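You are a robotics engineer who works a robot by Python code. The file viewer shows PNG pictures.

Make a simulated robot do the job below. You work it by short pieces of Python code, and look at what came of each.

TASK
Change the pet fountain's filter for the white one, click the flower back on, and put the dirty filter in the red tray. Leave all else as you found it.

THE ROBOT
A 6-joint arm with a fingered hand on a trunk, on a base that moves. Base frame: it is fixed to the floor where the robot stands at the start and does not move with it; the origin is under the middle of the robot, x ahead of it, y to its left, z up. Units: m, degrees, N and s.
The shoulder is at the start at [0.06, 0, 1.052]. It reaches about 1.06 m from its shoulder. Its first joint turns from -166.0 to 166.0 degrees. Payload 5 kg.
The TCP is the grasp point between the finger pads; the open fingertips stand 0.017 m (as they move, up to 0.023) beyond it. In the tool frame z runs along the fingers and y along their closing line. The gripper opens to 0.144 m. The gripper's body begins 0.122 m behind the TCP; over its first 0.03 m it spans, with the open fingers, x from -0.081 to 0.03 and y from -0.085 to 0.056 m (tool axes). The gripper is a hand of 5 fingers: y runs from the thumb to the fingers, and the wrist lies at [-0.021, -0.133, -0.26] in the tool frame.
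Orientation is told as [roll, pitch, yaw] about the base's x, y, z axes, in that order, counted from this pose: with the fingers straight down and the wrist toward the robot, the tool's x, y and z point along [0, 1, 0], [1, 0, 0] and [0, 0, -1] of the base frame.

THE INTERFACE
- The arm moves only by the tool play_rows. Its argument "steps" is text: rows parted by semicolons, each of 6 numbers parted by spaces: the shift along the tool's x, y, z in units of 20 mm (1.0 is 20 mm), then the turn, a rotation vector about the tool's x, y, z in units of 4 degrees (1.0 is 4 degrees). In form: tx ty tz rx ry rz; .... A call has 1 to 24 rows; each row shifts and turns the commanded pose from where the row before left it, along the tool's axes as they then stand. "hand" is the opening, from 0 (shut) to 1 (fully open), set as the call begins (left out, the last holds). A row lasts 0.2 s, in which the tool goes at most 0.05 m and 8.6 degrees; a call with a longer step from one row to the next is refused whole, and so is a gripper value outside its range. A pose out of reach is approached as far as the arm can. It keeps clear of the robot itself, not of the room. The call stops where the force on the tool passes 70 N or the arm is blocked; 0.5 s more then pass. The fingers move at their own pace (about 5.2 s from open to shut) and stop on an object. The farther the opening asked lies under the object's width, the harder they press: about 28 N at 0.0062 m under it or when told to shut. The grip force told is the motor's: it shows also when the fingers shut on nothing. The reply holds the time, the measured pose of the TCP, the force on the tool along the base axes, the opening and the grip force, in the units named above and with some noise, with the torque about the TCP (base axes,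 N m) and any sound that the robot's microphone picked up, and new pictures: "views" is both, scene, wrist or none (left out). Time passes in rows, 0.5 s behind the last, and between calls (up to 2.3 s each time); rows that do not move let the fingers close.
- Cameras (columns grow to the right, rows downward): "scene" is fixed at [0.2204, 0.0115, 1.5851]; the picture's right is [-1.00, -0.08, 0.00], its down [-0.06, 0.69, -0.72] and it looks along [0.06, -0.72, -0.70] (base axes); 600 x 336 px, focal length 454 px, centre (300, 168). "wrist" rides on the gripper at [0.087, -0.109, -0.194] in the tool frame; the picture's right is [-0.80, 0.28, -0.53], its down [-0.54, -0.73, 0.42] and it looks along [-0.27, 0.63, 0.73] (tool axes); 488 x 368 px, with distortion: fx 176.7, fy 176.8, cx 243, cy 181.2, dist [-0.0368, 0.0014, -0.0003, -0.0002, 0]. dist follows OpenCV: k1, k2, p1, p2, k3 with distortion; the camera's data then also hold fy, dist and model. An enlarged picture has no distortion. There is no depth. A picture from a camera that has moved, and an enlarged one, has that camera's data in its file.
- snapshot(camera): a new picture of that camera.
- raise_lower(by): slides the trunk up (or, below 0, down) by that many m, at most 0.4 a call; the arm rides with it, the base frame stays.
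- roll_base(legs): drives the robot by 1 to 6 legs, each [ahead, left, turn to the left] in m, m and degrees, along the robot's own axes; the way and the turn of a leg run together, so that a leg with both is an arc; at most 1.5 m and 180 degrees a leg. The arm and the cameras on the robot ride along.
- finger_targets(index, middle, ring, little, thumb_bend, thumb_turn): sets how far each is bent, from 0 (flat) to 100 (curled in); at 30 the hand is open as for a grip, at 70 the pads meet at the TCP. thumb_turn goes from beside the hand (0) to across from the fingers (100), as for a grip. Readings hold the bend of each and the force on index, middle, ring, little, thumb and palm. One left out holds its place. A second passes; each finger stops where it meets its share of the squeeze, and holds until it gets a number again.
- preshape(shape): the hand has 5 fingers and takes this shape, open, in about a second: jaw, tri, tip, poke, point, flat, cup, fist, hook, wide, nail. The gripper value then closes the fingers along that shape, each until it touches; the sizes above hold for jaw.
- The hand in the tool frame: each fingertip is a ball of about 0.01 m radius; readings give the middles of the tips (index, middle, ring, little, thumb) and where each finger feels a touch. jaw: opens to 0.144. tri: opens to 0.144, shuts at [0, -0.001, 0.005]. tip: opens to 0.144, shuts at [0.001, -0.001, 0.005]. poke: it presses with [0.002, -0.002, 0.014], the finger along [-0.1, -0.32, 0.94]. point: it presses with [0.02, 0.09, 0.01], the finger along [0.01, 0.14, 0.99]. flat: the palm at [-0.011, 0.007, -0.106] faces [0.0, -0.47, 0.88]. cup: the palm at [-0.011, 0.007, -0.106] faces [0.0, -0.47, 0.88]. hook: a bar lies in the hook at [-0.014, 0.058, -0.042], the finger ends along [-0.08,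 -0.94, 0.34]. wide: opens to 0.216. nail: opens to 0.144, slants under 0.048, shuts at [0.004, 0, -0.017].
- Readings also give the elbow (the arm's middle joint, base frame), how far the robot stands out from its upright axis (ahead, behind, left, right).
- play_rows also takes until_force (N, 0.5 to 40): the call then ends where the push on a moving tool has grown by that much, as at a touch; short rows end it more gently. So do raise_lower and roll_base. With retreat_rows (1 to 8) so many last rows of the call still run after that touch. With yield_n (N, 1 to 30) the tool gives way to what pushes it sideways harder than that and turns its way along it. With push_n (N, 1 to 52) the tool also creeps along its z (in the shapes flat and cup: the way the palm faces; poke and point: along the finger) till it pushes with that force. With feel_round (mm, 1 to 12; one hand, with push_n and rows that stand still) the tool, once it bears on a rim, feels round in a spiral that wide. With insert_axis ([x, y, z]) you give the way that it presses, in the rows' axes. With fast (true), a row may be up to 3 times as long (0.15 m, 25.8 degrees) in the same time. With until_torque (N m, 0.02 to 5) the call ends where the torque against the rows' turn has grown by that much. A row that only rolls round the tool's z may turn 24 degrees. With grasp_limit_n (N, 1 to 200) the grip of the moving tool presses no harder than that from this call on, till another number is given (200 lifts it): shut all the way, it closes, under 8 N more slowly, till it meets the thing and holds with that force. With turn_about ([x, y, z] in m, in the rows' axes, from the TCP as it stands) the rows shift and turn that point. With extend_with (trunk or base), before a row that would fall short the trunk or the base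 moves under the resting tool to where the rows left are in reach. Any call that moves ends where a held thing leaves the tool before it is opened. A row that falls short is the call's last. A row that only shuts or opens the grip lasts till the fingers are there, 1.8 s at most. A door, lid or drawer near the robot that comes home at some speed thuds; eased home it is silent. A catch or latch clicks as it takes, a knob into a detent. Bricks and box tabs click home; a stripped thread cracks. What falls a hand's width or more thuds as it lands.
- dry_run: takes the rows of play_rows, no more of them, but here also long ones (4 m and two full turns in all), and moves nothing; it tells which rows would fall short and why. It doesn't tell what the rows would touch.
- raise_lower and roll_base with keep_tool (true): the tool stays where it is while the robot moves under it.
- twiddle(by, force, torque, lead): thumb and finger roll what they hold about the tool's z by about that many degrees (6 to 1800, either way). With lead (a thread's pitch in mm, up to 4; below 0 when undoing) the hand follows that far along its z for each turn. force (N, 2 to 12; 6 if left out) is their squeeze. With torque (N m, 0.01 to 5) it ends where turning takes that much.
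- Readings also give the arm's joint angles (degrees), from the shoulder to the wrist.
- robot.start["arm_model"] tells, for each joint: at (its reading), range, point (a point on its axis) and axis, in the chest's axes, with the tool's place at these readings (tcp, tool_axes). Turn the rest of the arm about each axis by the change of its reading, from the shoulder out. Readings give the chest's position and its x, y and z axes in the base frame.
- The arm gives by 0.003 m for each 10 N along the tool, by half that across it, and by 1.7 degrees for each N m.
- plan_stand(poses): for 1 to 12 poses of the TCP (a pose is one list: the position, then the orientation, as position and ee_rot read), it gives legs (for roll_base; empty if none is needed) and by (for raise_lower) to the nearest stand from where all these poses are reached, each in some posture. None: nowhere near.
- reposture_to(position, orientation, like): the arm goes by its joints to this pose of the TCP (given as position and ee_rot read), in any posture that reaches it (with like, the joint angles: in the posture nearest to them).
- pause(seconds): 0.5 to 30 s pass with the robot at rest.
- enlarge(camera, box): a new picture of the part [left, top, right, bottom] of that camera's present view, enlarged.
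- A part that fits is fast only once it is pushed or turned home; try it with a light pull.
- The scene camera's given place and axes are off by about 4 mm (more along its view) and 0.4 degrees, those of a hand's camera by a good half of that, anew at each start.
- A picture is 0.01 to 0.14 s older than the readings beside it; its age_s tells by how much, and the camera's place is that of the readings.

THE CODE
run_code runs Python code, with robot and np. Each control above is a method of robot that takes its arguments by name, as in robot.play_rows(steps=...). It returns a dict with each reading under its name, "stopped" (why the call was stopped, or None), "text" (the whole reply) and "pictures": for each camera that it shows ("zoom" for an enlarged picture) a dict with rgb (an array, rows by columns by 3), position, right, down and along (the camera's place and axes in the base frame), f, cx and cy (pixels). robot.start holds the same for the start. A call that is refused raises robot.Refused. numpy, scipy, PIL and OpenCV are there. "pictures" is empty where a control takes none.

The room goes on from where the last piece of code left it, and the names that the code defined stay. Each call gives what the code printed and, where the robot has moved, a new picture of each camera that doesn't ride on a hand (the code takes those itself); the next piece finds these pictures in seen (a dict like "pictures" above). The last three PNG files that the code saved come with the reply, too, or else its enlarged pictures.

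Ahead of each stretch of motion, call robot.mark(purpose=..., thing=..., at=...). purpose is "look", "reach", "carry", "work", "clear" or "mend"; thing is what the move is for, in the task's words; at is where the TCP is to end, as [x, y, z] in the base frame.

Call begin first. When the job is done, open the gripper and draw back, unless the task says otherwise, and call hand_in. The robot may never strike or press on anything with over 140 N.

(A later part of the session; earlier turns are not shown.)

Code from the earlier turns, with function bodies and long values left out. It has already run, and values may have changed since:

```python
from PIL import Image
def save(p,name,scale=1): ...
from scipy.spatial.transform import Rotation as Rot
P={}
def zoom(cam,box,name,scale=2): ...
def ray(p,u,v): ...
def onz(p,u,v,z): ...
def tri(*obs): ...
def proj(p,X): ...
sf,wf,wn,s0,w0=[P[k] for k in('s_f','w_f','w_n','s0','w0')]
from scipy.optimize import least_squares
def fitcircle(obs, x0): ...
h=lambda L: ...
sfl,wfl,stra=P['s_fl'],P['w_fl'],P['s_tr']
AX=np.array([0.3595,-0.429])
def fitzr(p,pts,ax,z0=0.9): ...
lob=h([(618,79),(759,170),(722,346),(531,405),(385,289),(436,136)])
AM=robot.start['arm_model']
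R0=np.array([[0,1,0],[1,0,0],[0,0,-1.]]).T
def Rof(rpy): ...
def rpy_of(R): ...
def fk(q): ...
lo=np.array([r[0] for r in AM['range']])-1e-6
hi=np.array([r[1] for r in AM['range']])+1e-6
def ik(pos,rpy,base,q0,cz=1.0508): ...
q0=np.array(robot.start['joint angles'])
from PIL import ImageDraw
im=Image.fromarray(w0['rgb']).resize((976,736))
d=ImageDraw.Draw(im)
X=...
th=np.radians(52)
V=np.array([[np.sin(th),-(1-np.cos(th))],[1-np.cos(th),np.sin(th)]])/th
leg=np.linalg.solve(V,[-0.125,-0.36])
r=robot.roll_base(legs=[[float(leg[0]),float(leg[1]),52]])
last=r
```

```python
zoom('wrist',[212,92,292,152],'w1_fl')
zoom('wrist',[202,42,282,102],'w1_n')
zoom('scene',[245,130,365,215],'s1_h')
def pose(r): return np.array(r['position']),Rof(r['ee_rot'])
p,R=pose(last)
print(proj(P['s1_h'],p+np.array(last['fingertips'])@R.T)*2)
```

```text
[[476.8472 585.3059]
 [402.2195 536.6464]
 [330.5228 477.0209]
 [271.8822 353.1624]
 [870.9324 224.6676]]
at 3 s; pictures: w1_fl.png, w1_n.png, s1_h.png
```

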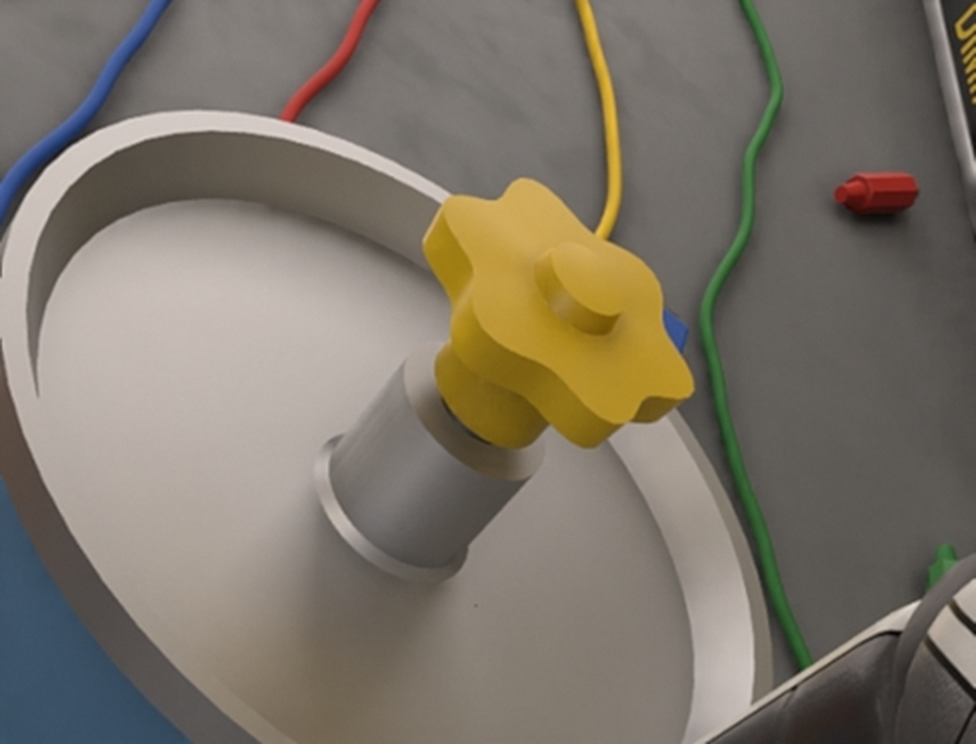

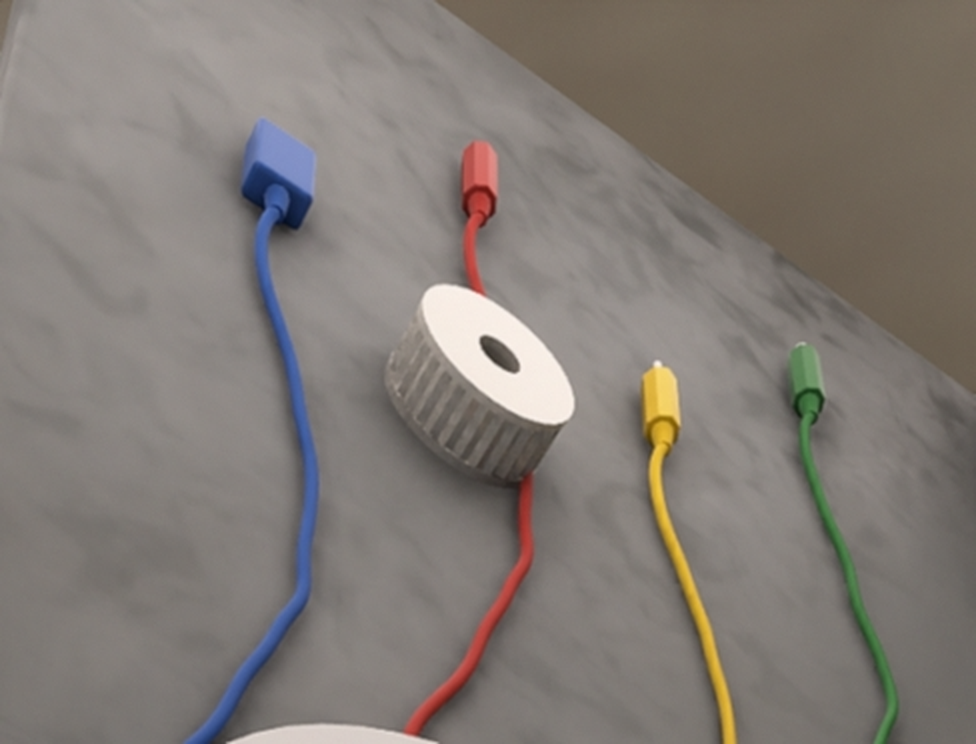

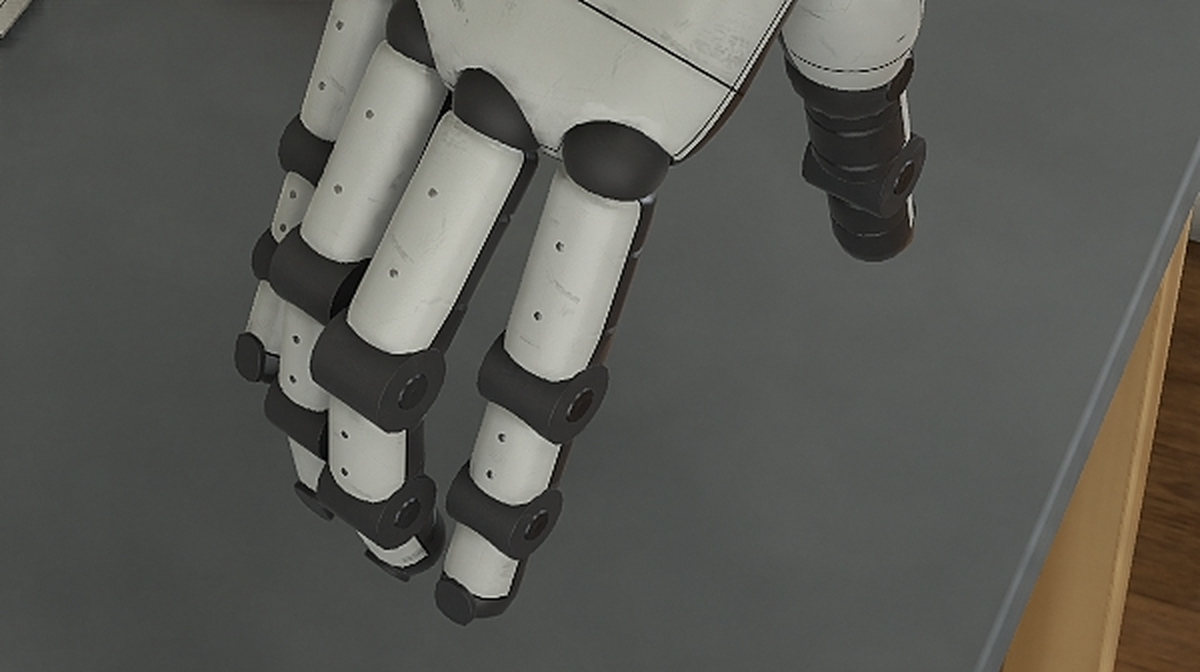

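```python
w1fl,w1n=P['w1_fl'],P['w1_n']
print('knob',tri((sfl,573/2,217/2),(w1fl,588/2,279/2)),tri((sfl,573/2,217/2),(w1fl,588/2,279/2),(wfl,554/2,291/2)),tri((w1fl,588/2,279/2),(wfl,554/2,291/2)))
print('tube top',fitcircle([(sfl,h([(590,451),(520,432),(660,428),(695,385)])),(w1fl,h([(404,375),(420,423),(465,465),(505,480),(543,455),(420,347)])),(wfl,h([(393,380),(410,358),(430,445),(485,472),(507,452)]))],[.36,-.43,.9,.016]))
print('filter hole',tri((wn,482/2,239/2),(w1n,499/2,354/2)))
print('filter top',fitcircle([(w1n,h([(419,306),(440,285),(574,403),(552,424),(470,383),(530,329)])),(wn,h([(403,200),(425,183),(556,280),(535,296),(450,266),(505,217)]))],[.49,-.08,.83,.028]))
print('filter hole',fitcircle([(w1n,h([(480,342),(487,335),(519,366),(512,373),(493,362),(507,346)])),(wn,h([(463,229),(469,224),(502,250),(496,255),(476,246),(489,232)]))],[.49,-.08,.83,.007]))
print('filter bottom',fitcircle([(w1n,h([(386,375),(400,412),(440,456),(480,480),(505,485)])),(wn,h([(395,265),(420,305),(470,342),(515,356),(540,348)]))],[.49,-.08,.8,.028]))
print('w1 hub bottom',fitzr(w1fl,h([(435,368),(446,403),(480,437),(510,449),(533,441)]),AX))
print('w1 lobes top',fitzr(w1fl,h([(446,199),(525,178),(693,392),(620,424),(478,322)]),AX))
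print('w1 lobes bottom',fitzr(w1fl,h([(423,243),(590,448),(457,350),(652,421)]),AX))
```

```text
knob (array([ 0.3599, -0.4303,  0.9327]), [np.float64(0.0003865569276918641), np.float64(0.0003865569276919074)]) (array([ 0.3599, -0.43  ,  0.9334]), [np.float64(0.0006358650197565563), np.float64(0.0006980793375870795), np.float64(0.0008463916731129801)]) (array([ 0.3607, -0.43  ,  0.9333]), [np.float64(0.000660207197593644), np.float64(0.0006602071975936544)])
tube top (array([ 0.3604, -0.4297,  0.8988,  0.0162]), np.float64(0.0014))
filter hole (array([ 0.5038, -0.0783,  0.8235]), [np.float64(0.0004437638835822266), np.float64(0.0004437638835822111)])
filter top (array([ 0.504 , -0.0776,  0.8228,  0.0287]), np.float64(0.0025))
filter hole (array([ 0.5043, -0.0784,  0.8236,  0.0076]), np.float64(0.0014))
filter bottom (array([ 0.5034, -0.0789,  0.8001,  0.0274]), np.float64(0.0008))
w1 hub bottom (array([0.9029, 0.0127]), np.float64(0.0019))
w1 lobes top (array([0.9276, 0.0274]), np.float64(0.0018))
w1 lobes bottom (array([0.9203, 0.0262]), np.float64(0.0013))
at 3 s; pictures: none, as the robot has not moved
```

```python
AX=np.array([0.360,-0.430])
def brief(r):
    print('t',r['t'],'pos',r['position'],'rot',r['ee_rot'],'F',r['force'],'T',r['ft_torque'],'w',r['width'],'gf',r['gripper_force'],'ff',r['finger forces'],'stop',r['stopped'])
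    print('   tips',r['fingertips'],'q',r['joint angles'])
    std=('t:','position','ee_rot','force:','ft_torque','width','gripper_force','shape','bend','finger forces','fingertips','joint angles','elbow','trunk travel','robot x','stands out','chest')
    for l in r['text'].split('\n'):
        if not l.startswith(std): print('   >>',l)
def mkrows(p0,Ra,poses):
    rows=[]
    for p,R in poses:
        rows.append(np.r_[Ra.T@(p-p0)/0.02,Rot.from_matrix(Ra.T@R).as_rotvec(degrees=True)/4]);p0,Ra=p,R
    return rows
def txt(rows): return '; '.join(' '.join('%.4f'%x for x in r) for r in rows)
def path(wps,yaw=None,step=0.04,rad=0.03,endstep=None,startstep=None,start=None,rotspan=(0,1),rpy=None):
    """smooth path through waypoints (rounded corners), eased at both ends"""
    p0,Ra=pose(last) if start is None else start
    W=[p0]+[np.array(w,float) for w in wps];pts=[W[0]]
    for i in range(1,len(W)-1):
        a,b,c=W[i-1:i+2];la,lc=np.linalg.norm(a-b),np.linalg.norm(c-b)
        A=b+(a-b)/la*min(rad,la*.5);C=b+(c-b)/lc*min(rad,lc*.5)
        pts+=[(1-s)**2*A+2*s*(1-s)*b+s*s*C for s in np.linspace(0,1,12)]
    pts=np.array(pts+[W[-1]]);S=np.r_[0,np.cumsum(np.linalg.norm(np.diff(pts,axis=0),axis=1))];L=S[-1]
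    Rb=Rof(rpy) if rpy is not None else (Ra if yaw is None else Rof([0,0,yaw]))
    rv=Rot.from_matrix(Rb@Ra.T).as_rotvec();ang=np.degrees(np.linalg.norm(rv))
    if ang>1: step=min(step,L*(rotspan[1]-rotspan[0])*7.5/ang)
    e=min(step,endstep or step*.35);b=min(step,startstep or step*.45);ss=np.linspace(0,L,400);acc=0.012
    v=np.minimum(step,np.minimum(np.sqrt(b*b+2*acc*ss),np.sqrt(e*e+2*acc*(L-ss))))
    T=np.r_[0,np.cumsum(np.diff(ss)/v[1:])];n=max(1,int(np.ceil(T[-1])))
    sk=np.interp(np.linspace(0,T[-1],n+1)[1:],T,ss);out=[]
    for s in sk:
        f=np.clip((s/L-rotspan[0])/(rotspan[1]-rotspan[0]),0,1)
        out.append((np.array([np.interp(s,S,pts[:,k]) for k in range(3)]),Rot.from_rotvec(rv*f).as_matrix()@Ra))
    return mkrows(p0,Ra,out)
def play(rows,**kw):
    global last
    last=robot.play_rows(steps=txt(rows),**kw);brief(last);return last
Z=[np.zeros(6)]
rows=path([[0.28,-0.575,0.985],[AX[0],AX[1],0.985]],yaw=56,rad=0.06)
print(len(rows),robot.dry_run(steps=txt(rows))['text'])
robot.mark(purpose='reach',thing='flower',at=[0.360,-0.430,0.934])
last=robot.preshape(shape='tri');brief(last)
play(rows,hand=0.5)
zoom('scene',[180,190,320,320],'a');
P['w2']=robot.snapshot(camera='wrist')['pictures']['wrist'];save(P['w2'],'b.png',2)
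```

```text
8 every row is in reach
fingertips at the last pose, as now bent (base frame): [[0.398, -0.357, 0.981], [0.419, -0.371, 0.98], [0.438, -0.383, 0.986], [0.455, -0.397, 1.012], [0.313, -0.498, 0.984]]
t 3.7 pos [0.2449, -0.6369, 0.9301] rot [0.1, -0.1, 52.1] F [0.3, -0.4, 0.4] T [0.01, -0.03, 0.0] w 0.1423 gf 0.1 ff [0.0, 0.0, 0.0, 0.1, 0.1, 0.0] stop None
   tips [[0.0122, 0.0817, 0.0048], [-0.0123, 0.0823, 0.0065], [-0.0364, -0.0097, -0.0714], [-0.0522, -0.0129, -0.0797], [0.0001, -0.0829, 0.003]] q [110.5, 18.3, 0.0, 103.6, 8.8, 90.5, -151.7]
t 5.8 pos [0.361, -0.4307, 0.9879] rot [0.3, 0.4, 56.1] F [-0.1, -0.3, -0.1] T [0.0, 0.03, 0.02] w 0.0724 gf 0.1 ff [0.1, 0.0, 0.1, 0.0, 0.0, 0.1] stop None
   tips [[0.0127, 0.0475, 0.006], [-0.0135, 0.0459, 0.0049], [-0.0351, -0.0096, -0.0781], [-0.0521, -0.0125, -0.087], [0.0003, -0.047, 0.0041]] q [82.8, 6.5, 0.0, 110.4, 17.8, 79.2, -126.8]
   >> joints allow a turn about the tool's z of: [60.0, -50.0]
at 6 s; pictures: scene, a.png, b.png
```

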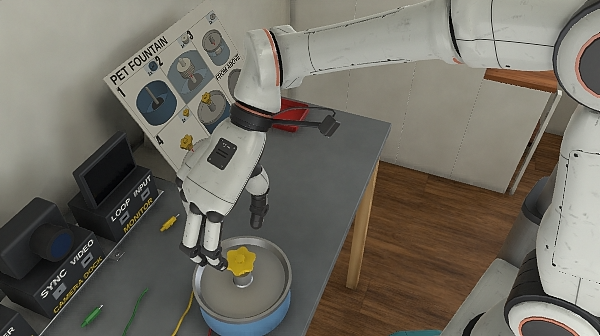

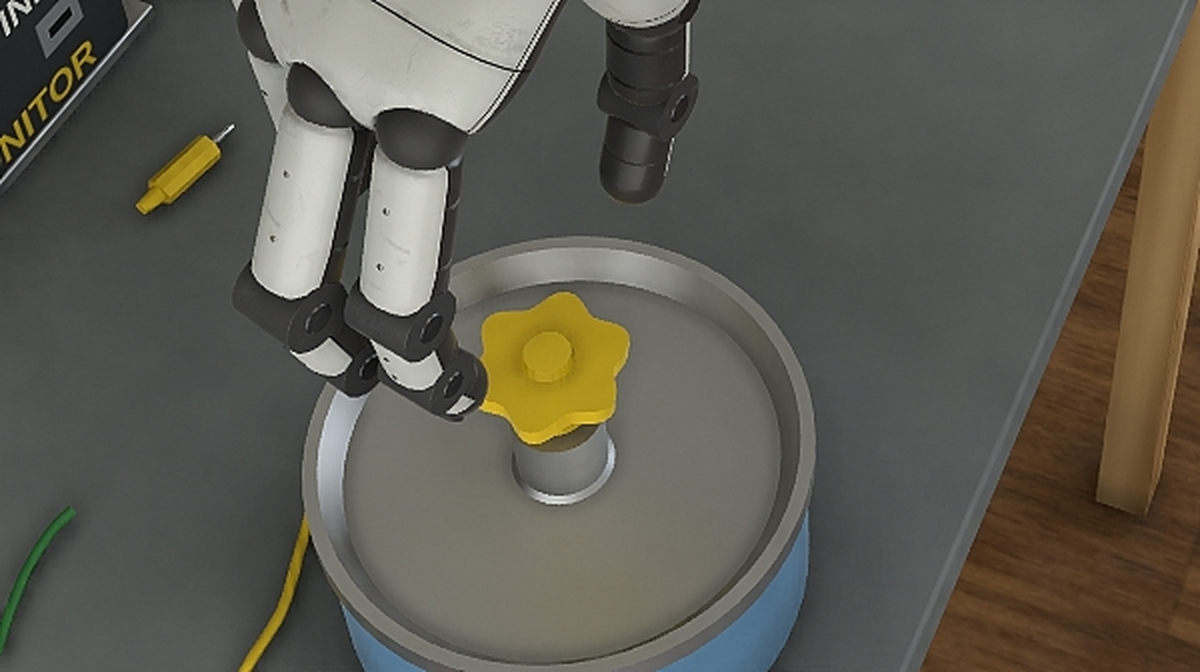

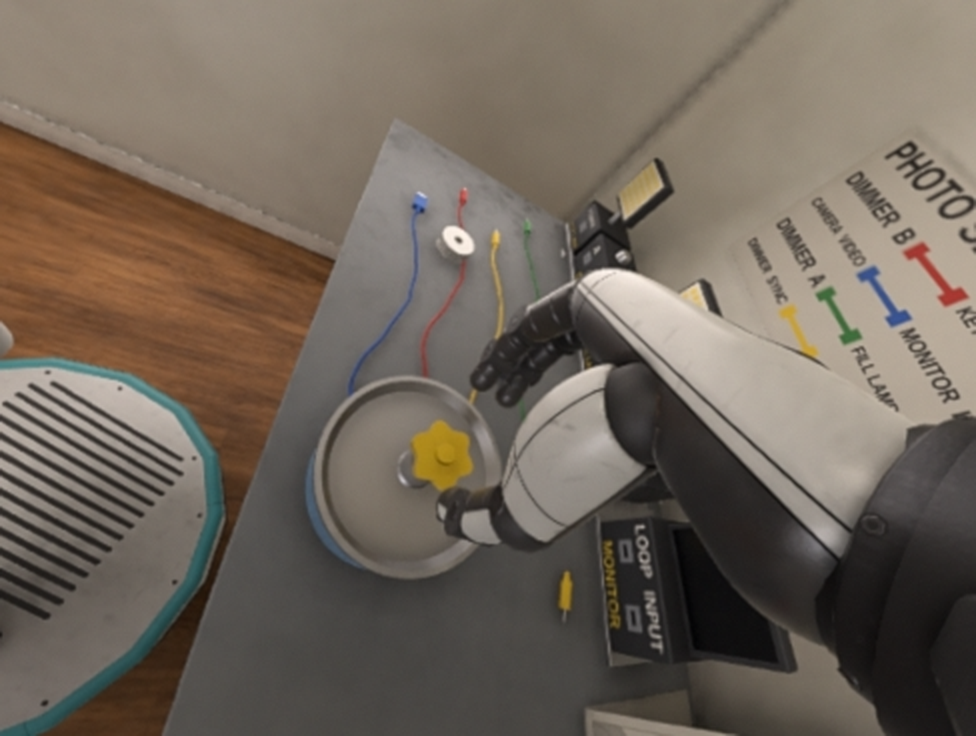

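```python
r=robot.snapshot(camera='wrist');print({k:v for k,v in r.items() if k not in('pictures','text')})
zoom('wrist',[182,197,262,257],'w2_fl')
zoom('wrist',[188,92,268,152],'w2_n');
print(P['w2_fl']['position'],P['w2_n']['position'],P['w2']['position'])
```

```text
{'stopped': None, 'taken': ''}
[ 0.2292 -0.4715  1.181 ] [ 0.2292 -0.4715  1.181 ] [ 0.2292 -0.4715  1.181 ]
at 6 s; pictures: w2_fl.png, w2_n.png
```

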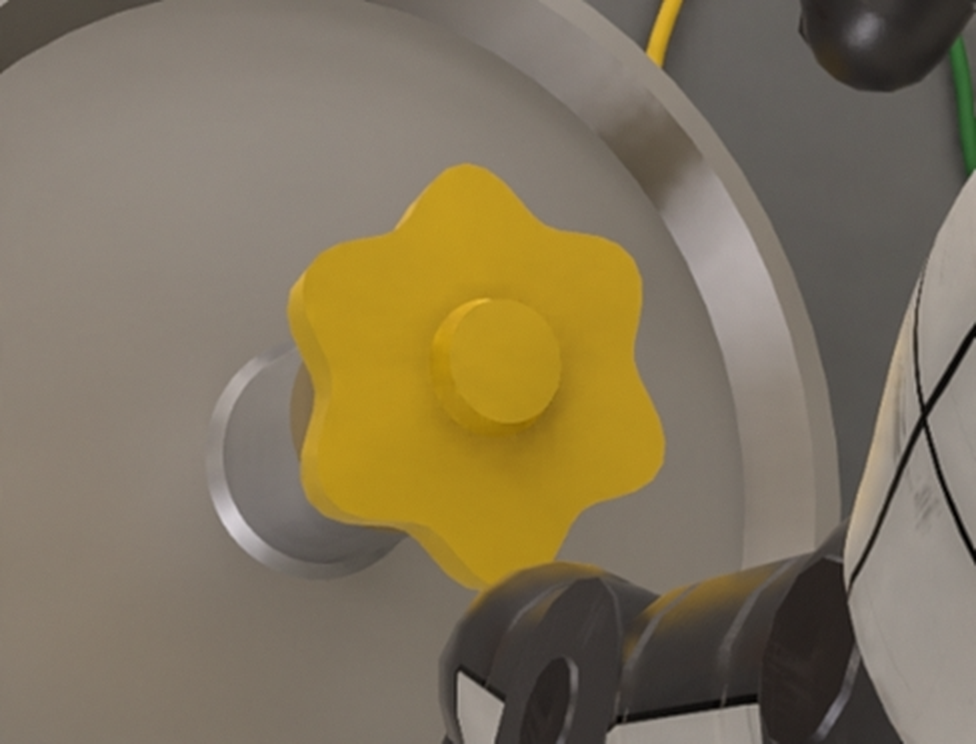

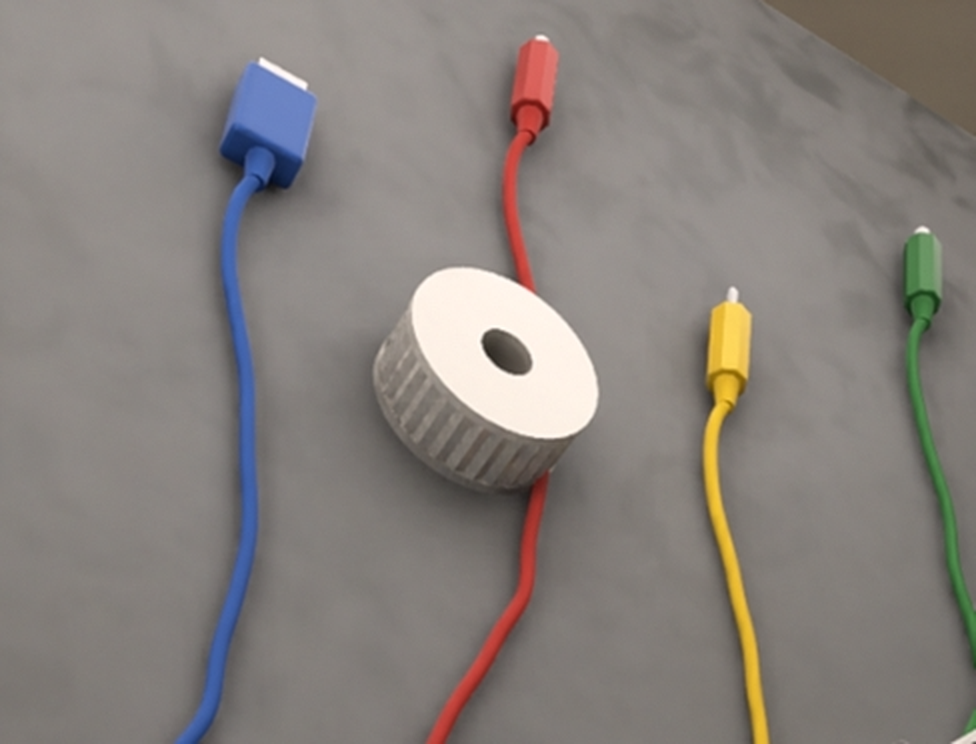

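```python
w2fl,w2n=P['w2_fl'],P['w2_n']
print(tri((sfl,573/2,217/2),(w2fl,505/2,361/2)))
print(tri((sfl,573/2,217/2),(w2fl,505/2,361/2),(w1fl,588/2,279/2),(wfl,554/2,291/2)))
print(onz(w2fl,505/2,361/2,0.933))
print('filter hole',tri((wn,482/2,239/2),(w1n,499/2,354/2),(w2n,507/2,352/2)))
p,R=pose(last)
print(R.T@(w2fl['position']-p), R.T@w2fl['along'])
for nm,r_,pp in (('w0',robot.start,w0),):
    p_,R_=pose(r_);print(R_.T@(pp['position']-p_),R_.T@pp['along'],R_.T@pp['right'],R_.T@pp['down'])
print(proj(P['a'],p+np.array(last['fingertips'])@R.T)*2)
print(proj(w2fl,p+np.array(last['fingertips'])@R.T)*2)
print(last['chest position'],last['chest axes'],last['trunk travel left (down, up)'])
Rc=np.array(last['chest axes']).T; f=fk(last['joint angles']);print(Rc@f[0]+last['chest position'],rpy_of(Rc@f[1]))
```

```text
(array([ 0.3596, -0.4281,  0.9364]), [np.float64(0.0009459228381674836), np.float64(0.0009459228381676037)])
(array([ 0.3605, -0.4293,  0.9337]), [np.float64(0.0011960241501366832), np.float64(0.001965694261330793), np.float64(0.0012807927481111208), np.float64(0.0005875245873943513)])
[ 0.3625 -0.4277  0.933 ]
filter hole (array([ 0.5053, -0.0767,  0.8233]), [np.float64(0.0007166468125441534), np.float64(0.0011210460727308891), np.float64(0.001347157457686379)])
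[ 0.0876 -0.1087 -0.1919] [-0.2692  0.6274  0.7305]
[ 0.0868 -0.1076 -0.1938] [-0.2677  0.6275  0.7311] [-0.7962  0.2833 -0.5347] [-0.5426 -0.7252  0.4239]
[[448.9806 380.5135]
 [392.5118 330.5366]
 [437.327   12.1027]
 [400.911  -38.8814]
 [628.9524 165.1612]]
[[ 726.6107  -95.7174]
 [ 893.8816   21.209 ]
 [1518.2847  326.8403]
 [1748.227   430.2222]
 [ 557.0906  702.5181]]
[-0.1284, -0.363, 1.0511] [[0.6139, 0.7894, 0.0001], [-0.7894, 0.6139, 0.0008], [0.0006, -0.0006, 1.0]] [-0.461, 0.129]
[ 0.3607 -0.4289  0.9864] [ 0.1973  0.4632 56.1167]
at 6 s; pictures: none, as the robot has not moved
```

```python
def fkpose(r):
    Rc=np.array(r['chest axes']).T; f=fk(r['joint angles']); return Rc@f[0]+r['chest position'],Rot.from_matrix(Rc@f[1]).as_matrix()
def pose(r):
    p1,R1=np.array(r['position']),Rof(r['ee_rot']);p2,R2=fkpose(r)
    return (p1+p2)/2,Rot.from_matrix([R1,R2]).mean().as_matrix()
def tips(r=None):
    r=r or last;p,R=pose(r);return (p+np.array(r['fingertips'])@R.T)[[0,1,4]]
AX=np.array([0.3607,-0.429])
play(path([[AX[0],AX[1],0.928]],yaw=56,step=0.02,endstep=0.006));print(pose(last)[0],fkpose(last)[0]);print(tips())
zoom('scene',[192,228,292,290],'a');zoom('wrist',[192,178,292,253],'b');
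```

```text
t 7.6 pos [0.3612, -0.4304, 0.926] rot [-0.3, -0.3, 55.9] F [0.8, -0.3, 0.3] T [-0.05, 0.02, -0.01] w 0.0724 gf 0.0 ff [0.0, 0.0, 0.0, 0.0, 0.1, 0.0] stop None
   tips [[0.0127, 0.0475, 0.006], [-0.0135, 0.0459, 0.0049], [-0.0351, -0.0096, -0.0781], [-0.0521, -0.0125, -0.087], [0.0003, -0.047, 0.0041]] q [83.1, 10.5, 0.0, 114.9, 24.2, 71.4, -131.3]
   >> joints allow a turn about the tool's z of: [50.0, -50.0]
[ 0.3612 -0.4293  0.9263] [ 0.3612 -0.4281  0.9265]
[[ 0.3773 -0.3828  0.9204]
 [ 0.3981 -0.3988  0.9217]
 [ 0.3347 -0.468   0.9219]]
at 8 s; pictures: scene, a.png, b.png
```

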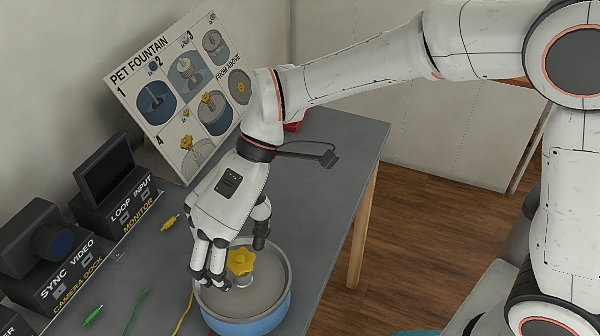

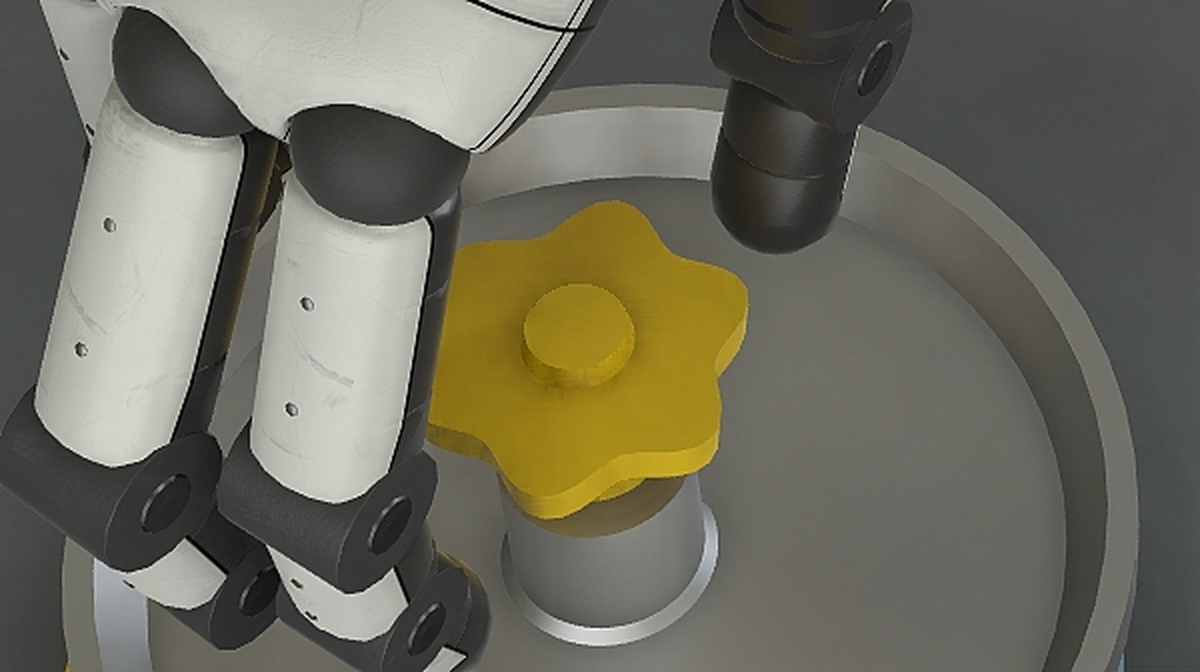

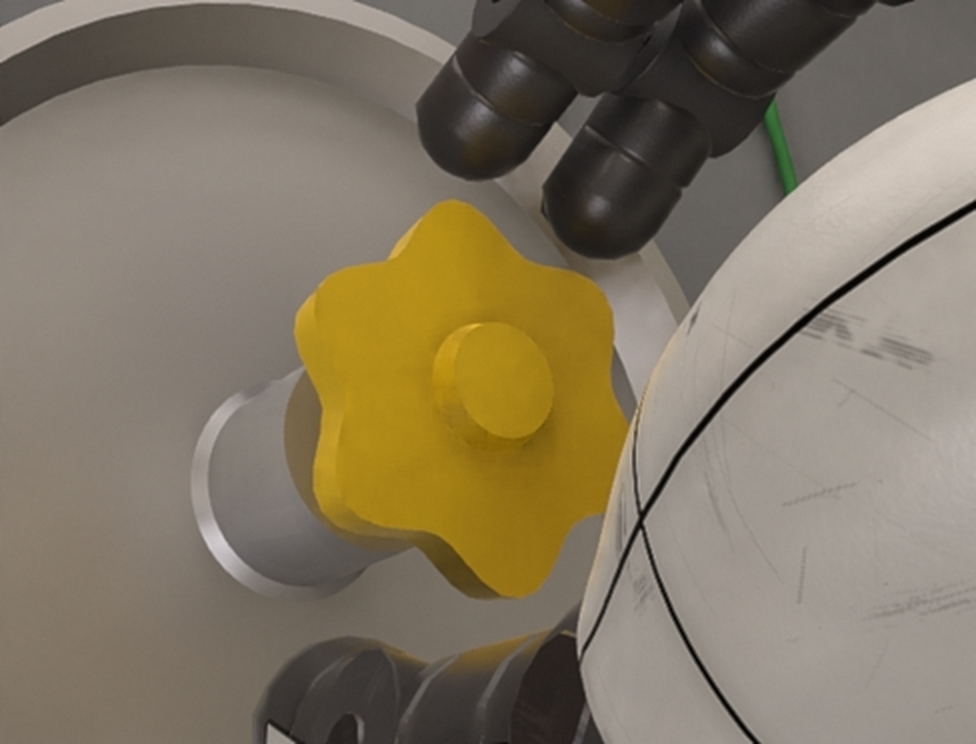

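```python
P['s3']=P['a'];P['w3']=P['b'];r3=last
print(proj(P['s3'],tips())*2);print(proj(P['w3'],tips())*2)
print(tri((P['s3'],578/2,328/2),(P['w3'],504/2,381/2)))
# wrist cam in the tool frame (nominal)
CT=dict(position=np.array([0.087,-0.109,-0.194]),right=np.array([-0.7971,0.2833,-0.5333]),down=np.array([-0.5419,-0.7252,0.4248]),along=np.array([-0.2664,0.6275,0.7316]))
def intool(p): q=dict(p);q.update(CT);return q
print(proj(intool(P['w3']),np.array(last['fingertips'])[[0,1,4]])*2)
def campose(p):
    Rw=np.array([p['right'],p['down'],p['along']]).T;Rt=np.array([CT['right'],CT['down'],CT['along']]).T
    R=Rot.from_matrix(Rw@Rt.T).as_matrix();return p['position']-R@CT['position'],R
for k in('w0','w1','w2','w3'): a,b=campose(P[k]);print(a,rpy_of(b))
print(P['w3']['f'],P['s3']['f'])
```

```text
[[414.0711 621.9461]
 [301.5904 518.0344]
 [770.6152 181.2032]]
[[477.7505 113.4029]
 [611.4796 206.6923]
 [339.7926 749.5363]]
(array([ 0.3591, -0.428 ,  0.936 ]), [np.float64(0.0008413317675883632), np.float64(0.0008413317675883457)])
[[477.5697 113.4121]
 [611.192  206.3567]
 [340.957  749.0338]]
[ 0.0131 -0.4643  0.9304] [0. 0. 0.]
[ 0.245  -0.6373  0.9292] [ 0.0766  0.0479 52.1275]
[ 0.3612 -0.4305  0.9861] [ 0.1085  0.3931 56.0627]
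[ 0.3615 -0.4292  0.9259] [-0.2717 -0.3299 56.0933]
854.2 2458.6
at 8 s; pictures: none, as the robot has not moved
```

```python
OBS=[ # (picture key, pose group, point, u, v) in 2x pixels
('s_fl','S','knob',573,217),('s3','S','knob',578,328),('w_fl','w0','knob',554,291),('w1_fl','w1','knob',588,279),('w2_fl','w2','knob',505,361),('w3','w3','knob',504,381),
('w_n','w0','hole',482,239),('w1_n','w1','hole',499,354),('w2_n','w2','hole',507,352),
('w_n','w0','ytip',461,120),('w1_n','w1','ytip',657,363),('w2_n','w2','ytip',733,291),
('s_f','S','ytail',95,14),('w_f','w0','ytail',778,431),
]
CIRC=[('s_fl','S','foot',[(600,571),(491,475),(731,455),(690,540)]),('w_fl','w0','foot',[(310,475),(335,529),(375,559),(415,568)]),
('w1_fl','w1','foot',[(314,475),(335,531),(380,570),(430,585),(340,434)]),('w2_fl','w2','foot',[(206,465),(318,579),(235,541),(240,373)]),('w3','w3','foot',[(191,480),(295,598),(225,565),(240,394)])]
rh=None
KN=[('w3',np.array(r3['fingertips'][0]),477,121),('w3',np.array(r3['fingertips'][1]),605,200)]
p1_,R1_=campose(P['w1']);p3_,R3_=campose(P['w3'])
KS=[('s1_h','w1',np.array([0.0001,-0.0829,0.003]),872,222),('s1_h','w1',np.array([0.0093,0.0818,0.0049]),479,581),('s3','w3',np.array(r3['fingertips'][4]),775,191)]
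def corr(p,d):
    q=dict(p);M=np.array([p['right'],p['down'],p['along']]).T
    q['position']=np.array(p['position'])+M@d[:3];M=M@Rot.from_rotvec(d[3:]).as_matrix()
    q['right'],q['down'],q['along']=M.T;return q
def bundle():
    G=sorted({o[1] for o in OBS+CIRC}-{'S'});N=sorted({o[2] for o in OBS})
    X0=[tri(*[(P[o[0]],o[3]/2,o[4]/2) for o in OBS if o[2]==n])[0] for n in N]
    def un(x): return x[:6],x[6:12],dict(zip(G,x[12:12+6*len(G)].reshape(-1,6))),dict(zip(N,x[12+6*len(G):-2].reshape(-1,3))),x[-2:]
    def cam(k,g,s,w,gs):
        if g=='S': return corr(P[k],s)
        p,R=campose(P[k]);q=corr(P[k],w);D=Rot.from_rotvec(gs[g][3:]).as_matrix()
        q['position']=p+gs[g][:3]+D@(q['position']-p)
        for a in('right','down','along'):q[a]=D@q[a]
        return q
    def res(x):
        s,w,gs,X,(fz,fr)=un(x);o=[s/np.r_[.003,.003,.005,[np.radians(.3)]*3],w/np.r_[.0017,.0017,.003,[np.radians(.17)]*3]]
        o+=[g/np.r_[[.0005]*3,[np.radians(.08)]*3] for g in gs.values()]
        for k,g,n,u,v in OBS:o.append((proj(cam(k,g,s,w,gs),X[n])[0]*2-[u,v])/2.)
        for k,g,n,pts in CIRC:
            c=cam(k,g,s,w,gs);o.append(np.array([np.linalg.norm(onz(c,u/2,v/2,fz)[:2]-X['knob'][:2])-fr for u,v in pts])/.0005)
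        for k,T,u,v in KN:o.append((proj(corr(intool(P[k]),w),T)[0]*2-[u,v])/6.)
        for k,g,T,u,v in KS:
            p,R=campose(P[g]);o.append((proj(corr(P[k],s),p+gs[g][:3]+R@T)[0]*2-[u,v])/5.)
        return np.concatenate(o)
    sol=least_squares(res,np.r_[np.zeros(12+6*len(G)),np.ravel(X0),.87,.018],x_scale=1e-3)
    sd=np.sqrt(np.diag(np.linalg.inv(sol.jac.T@sol.jac)))
    return un(sol.x),un(sd),sol
(SC,WC,gs,X,ft),sd,sol=bundle();print(SC,WC,X,ft,sd[3],sol.cost*2,len(sol.fun)-len(sol.x))
```

```text
[-0.002  -0.0001  0.0019  0.0004  0.0006  0.0017] [ 0.0008 -0.0008 -0.0053 -0.0031 -0.0022  0.0014] {'hole': array([ 0.5048, -0.0756,  0.8244]), 'knob': array([ 0.3607, -0.4292,  0.9349]), 'ytail': array([ 0.5694, -0.5745,  0.8061]), 'ytip': array([ 0.6097, -0.0053,  0.8078])} [0.8708 0.0177] {'hole': array([0.0017, 0.0016, 0.0019]), 'knob': array([0.0006, 0.0006, 0.001 ]), 'ytail': array([0.0019, 0.0014, 0.002 ]), 'ytip': array([0.0024, 0.0021, 0.0022])} 31.795554086585785 45
at 8 s; pictures: none, as the robot has not moved
```

```python
AX=X['knob'][:2].copy()
def cs(p): return corr(p,SC)
def cw(p): return corr(p,WC)
rows=mkrows(*pose(last),[(np.r_[AX+0.0008*np.array([.56,.83]),0.930],Rof([0,0,56]))])+Z*7
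play(rows,hand=0.0,grasp_limit_n=22);print(tips());rg=last
zoom('scene',[192,228,292,290],'a');zoom('wrist',[192,178,292,253],'w4');
```

```text
t 9.7 pos [0.3603, -0.4275, 0.9287] rot [0.4, 0.0, 56.1] F [1.3, -0.1, 0.2] T [0.04, 0.0, -0.01] w 0.0431 gf 21.7 ff [11.2, 10.5, 0.1, 0.0, 20.4, 0.0] stop None
   tips [[0.0133, 0.0286, 0.0059], [-0.0113, 0.0291, 0.005], [-0.0351, -0.0106, -0.0851], [-0.0509, -0.01, -0.0933], [0.0002, -0.0347, 0.0035]] q [82.9, 10.3, 0.0, 114.5, 23.3, 72.1, -130.3]
   >> mean force: [0.07, 0.38, 0.55]
   >> touch: [[0.0108, 0.0221, 0.0062], [-0.01, 0.0212, 0.005], -, -, [-0.0014, -0.0278, 0.0033]]
   >> joints allow a turn about the tool's z of: [50.0, -50.0]
[[ 0.3652 -0.3961  0.9235]
 [ 0.3859 -0.4095  0.9243]
 [ 0.3407 -0.4559  0.9259]]
at 10 s; pictures: scene, a.png, w4.png
```

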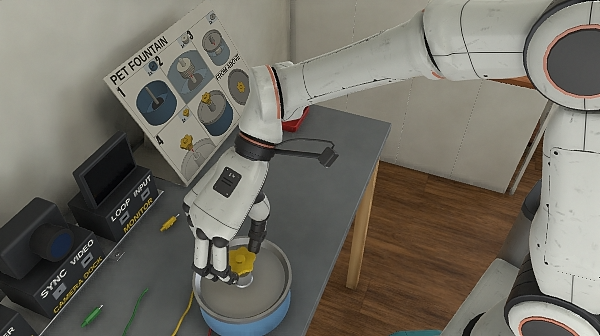

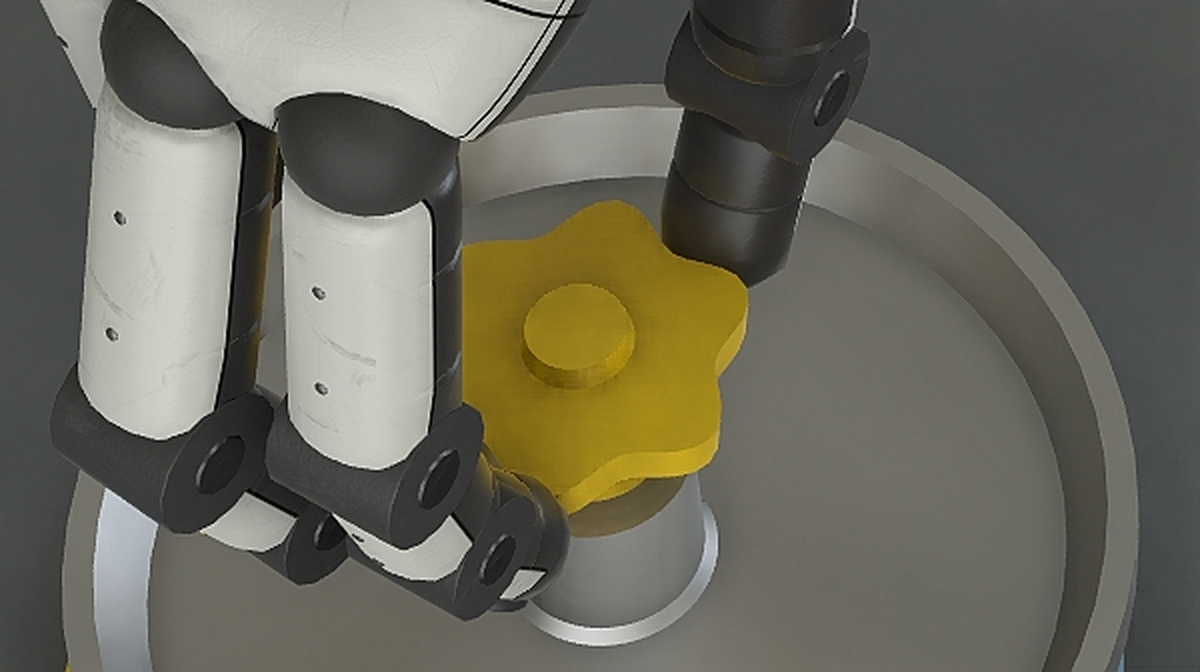

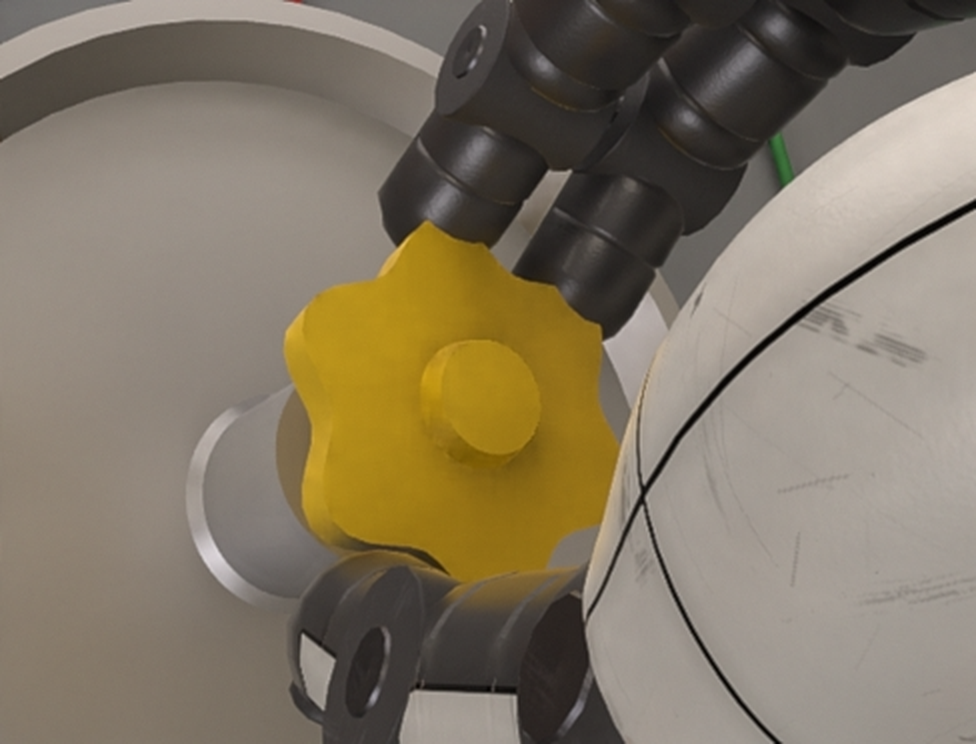

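```python
pg,Rg=pose(last);print(pg,rpy_of(Rg),campose(P['w4'])[0])
robot.mark(purpose='work',thing='flower',at=[float(pg[0]),float(pg[1]),float(pg[2]+0.03)])
rows=mkrows(pg,Rg,[(pg+[0,0,dz],Rg) for dz in (0.002,0.004,0.007,0.010,0.014,0.018,0.023,0.028)])
play(rows,until_force=25);print(tips())
zoom('scene',[172,215,312,336],'a');zoom('wrist',[182,178,292,261],'w5');
```

```text
[ 0.3603 -0.4273  0.9294] [ 0.3383  0.0083 56.0354] [ 0.3618 -0.4284  0.9312]
t 11.7 pos [0.359, -0.4262, 0.9586] rot [0.3, 0.0, 56.2] F [0.8, 0.0, -0.1] T [0.03, -0.02, 0.03] w 0.0431 gf 22.4 ff [9.9, 11.4, 0.1, 0.0, 20.3, 0.1] stop None
   tips [[0.0123, 0.0276, 0.0048], [-0.0113, 0.0291, 0.005], [-0.035, -0.0074, -0.0929], [-0.0517, -0.0085, -0.1002], [0.0002, -0.0347, 0.0035]] q [82.8, 8.0, 0.0, 113.0, 20.8, 75.5, -128.6]
   >> touch: [[0.0098, 0.0211, 0.005], [-0.0114, 0.0219, 0.0053], -, -, [-0.0014, -0.0273, 0.0045]]
   >> joints allow a turn about the tool's z of: [50.0, -50.0]
   >> heard: pop
[[ 0.3644 -0.3962  0.9536]
 [ 0.3849 -0.4082  0.9533]
 [ 0.3398 -0.4547  0.9549]]
at 12 s; pictures: scene, a.png, w5.png
```

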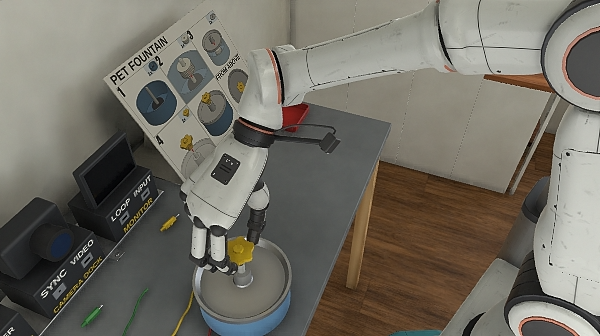

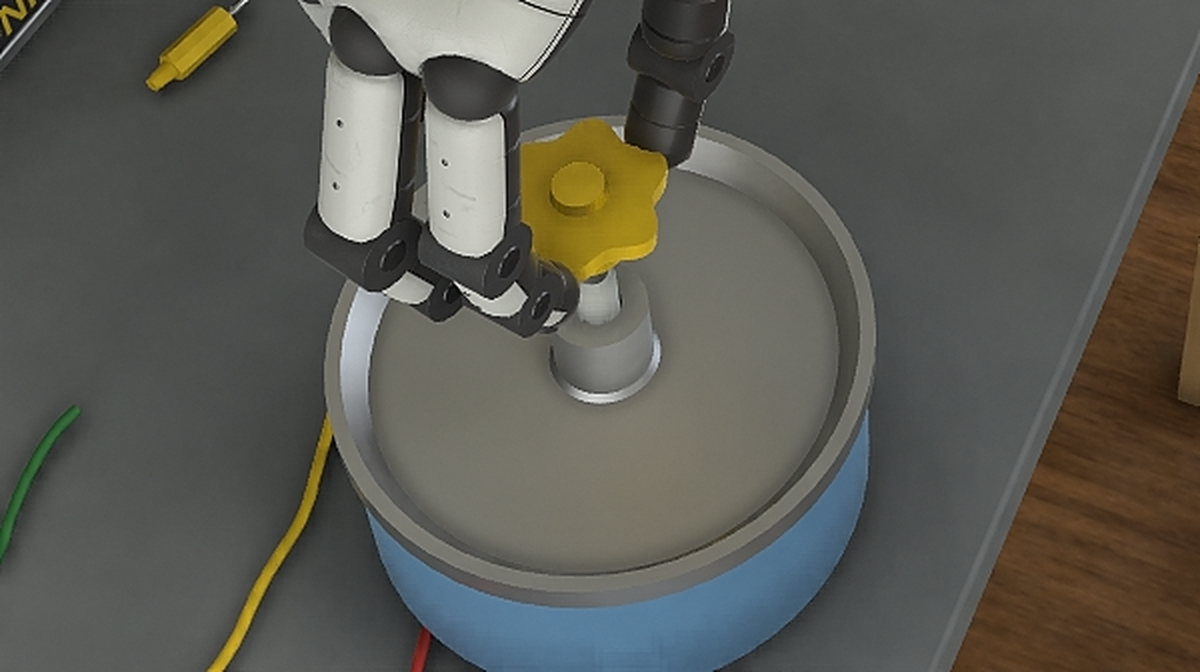

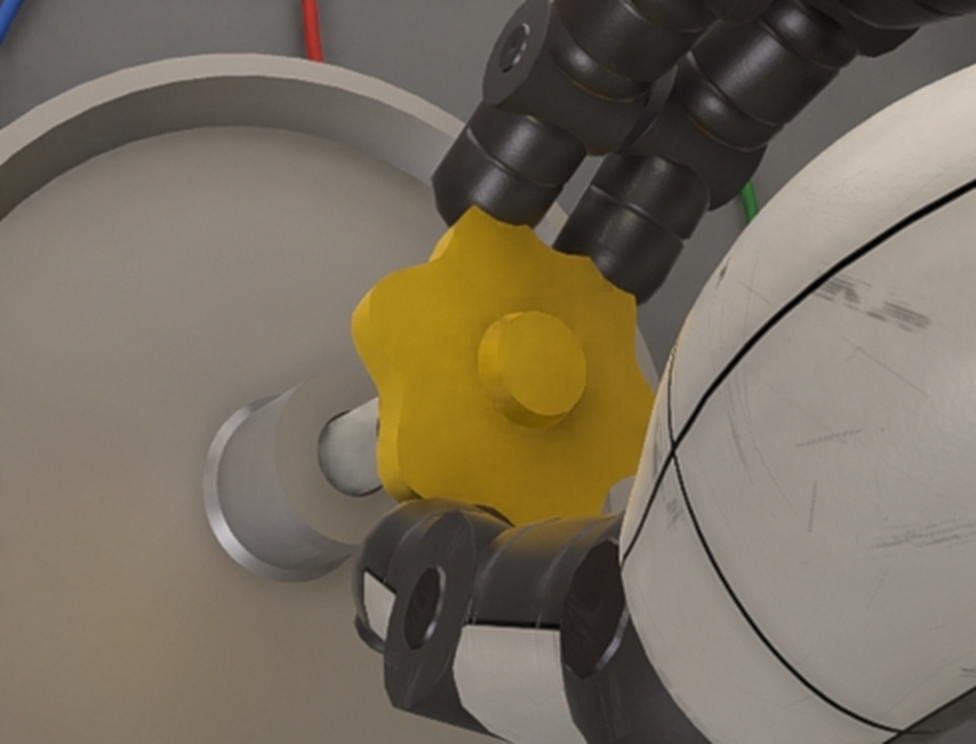

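```python
print(onz(cs(s0),187,187,0.8),onz(cs(s0),263,92,0.8),onz(cs(s0),180,214,0.805))
FP=np.array([0.438,-0.617])
robot.mark(purpose='carry',thing='flower',at=[0.438,-0.617,0.828])
p,_=pose(last)
play(path([[p[0],p[1],0.975],[FP[0],FP[1],0.955],[FP[0],FP[1],0.838]],yaw=56,rad=0.06,startstep=0.01,endstep=0.008))
p,R=pose(last)
play(mkrows(p,R,[(p-[0,0,0.002*k],R) for k in range(1,10)]),until_force=2.0);print(pose(last)[0])
zoom('scene',[165,165,285,240],'a');zoom('wrist',[182,178,292,261],'b');zoom('scene',[192,240,292,296],'s_stem');
```

```text
[ 0.5498 -0.7109  0.8   ] [ 0.4231 -1.1151  0.8   ] [ 0.5419 -0.6234  0.805 ]
t 14.1 pos [0.4372, -0.6214, 0.8377] rot [-0.1, -0.1, 55.8] F [0.7, -0.4, -0.7] T [-0.04, -0.01, -0.01] w 0.0431 gf 21.8 ff [9.9, 11.4, 0.1, 0.1, 20.3, 0.0] stop None
   tips [[0.0123, 0.0276, 0.0048], [-0.0113, 0.0291, 0.005], [-0.035, -0.0074, -0.0929], [-0.0517, -0.0085, -0.1002], [0.0002, -0.0347, 0.0035]] q [94.4, 42.5, 0.0, 79.7, 16.3, 81.8, -139.9]
   >> touch: [[0.0097, 0.0216, 0.006], [-0.0107, 0.0219, 0.0056], -, -, [-0.0018, -0.0272, 0.0051]]
   >> joints allow a turn about the tool's z of: [70.0, -30.0]
t 16.3 pos [0.4373, -0.6199, 0.8258] rot [-0.1, -0.1, 55.8] F [-0.8, 0.2, 0.1] T [-0.02, -0.01, 0.03] w 0.0412 gf 22.0 ff [9.9, 10.3, 0.0, 0.0, 19.6, 0.0] stop stopped in row 8: the force on the tool changed by as much as was asked; the commanded pose now lies on the row's line, as far along as the tool got
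   tips [[0.0114, 0.0288, 0.0063], [-0.0127, 0.0287, 0.0065], [-0.0356, -0.0064, -0.0936], [-0.0517, -0.0085, -0.1002], [0.0007, -0.0344, 0.0039]] q [94.2, 43.3, 0.0, 80.3, 17.2, 80.3, -140.2]
   >> touch: [[0.0098, 0.0208, 0.0046], [-0.0109, 0.0222, 0.0055], -, -, [-0.0012, -0.0274, 0.0044]]
   >> joints allow a turn about the tool's z of: [70.0, -30.0]
   >> stopped in row 8: the force on the tool changed by as much as was asked; the commanded pose now lies on the row's line, as far along as the tool got
[ 0.437  -0.6189  0.8271]
at 16 s; pictures: scene, a.png, b.png, s_stem.png
```

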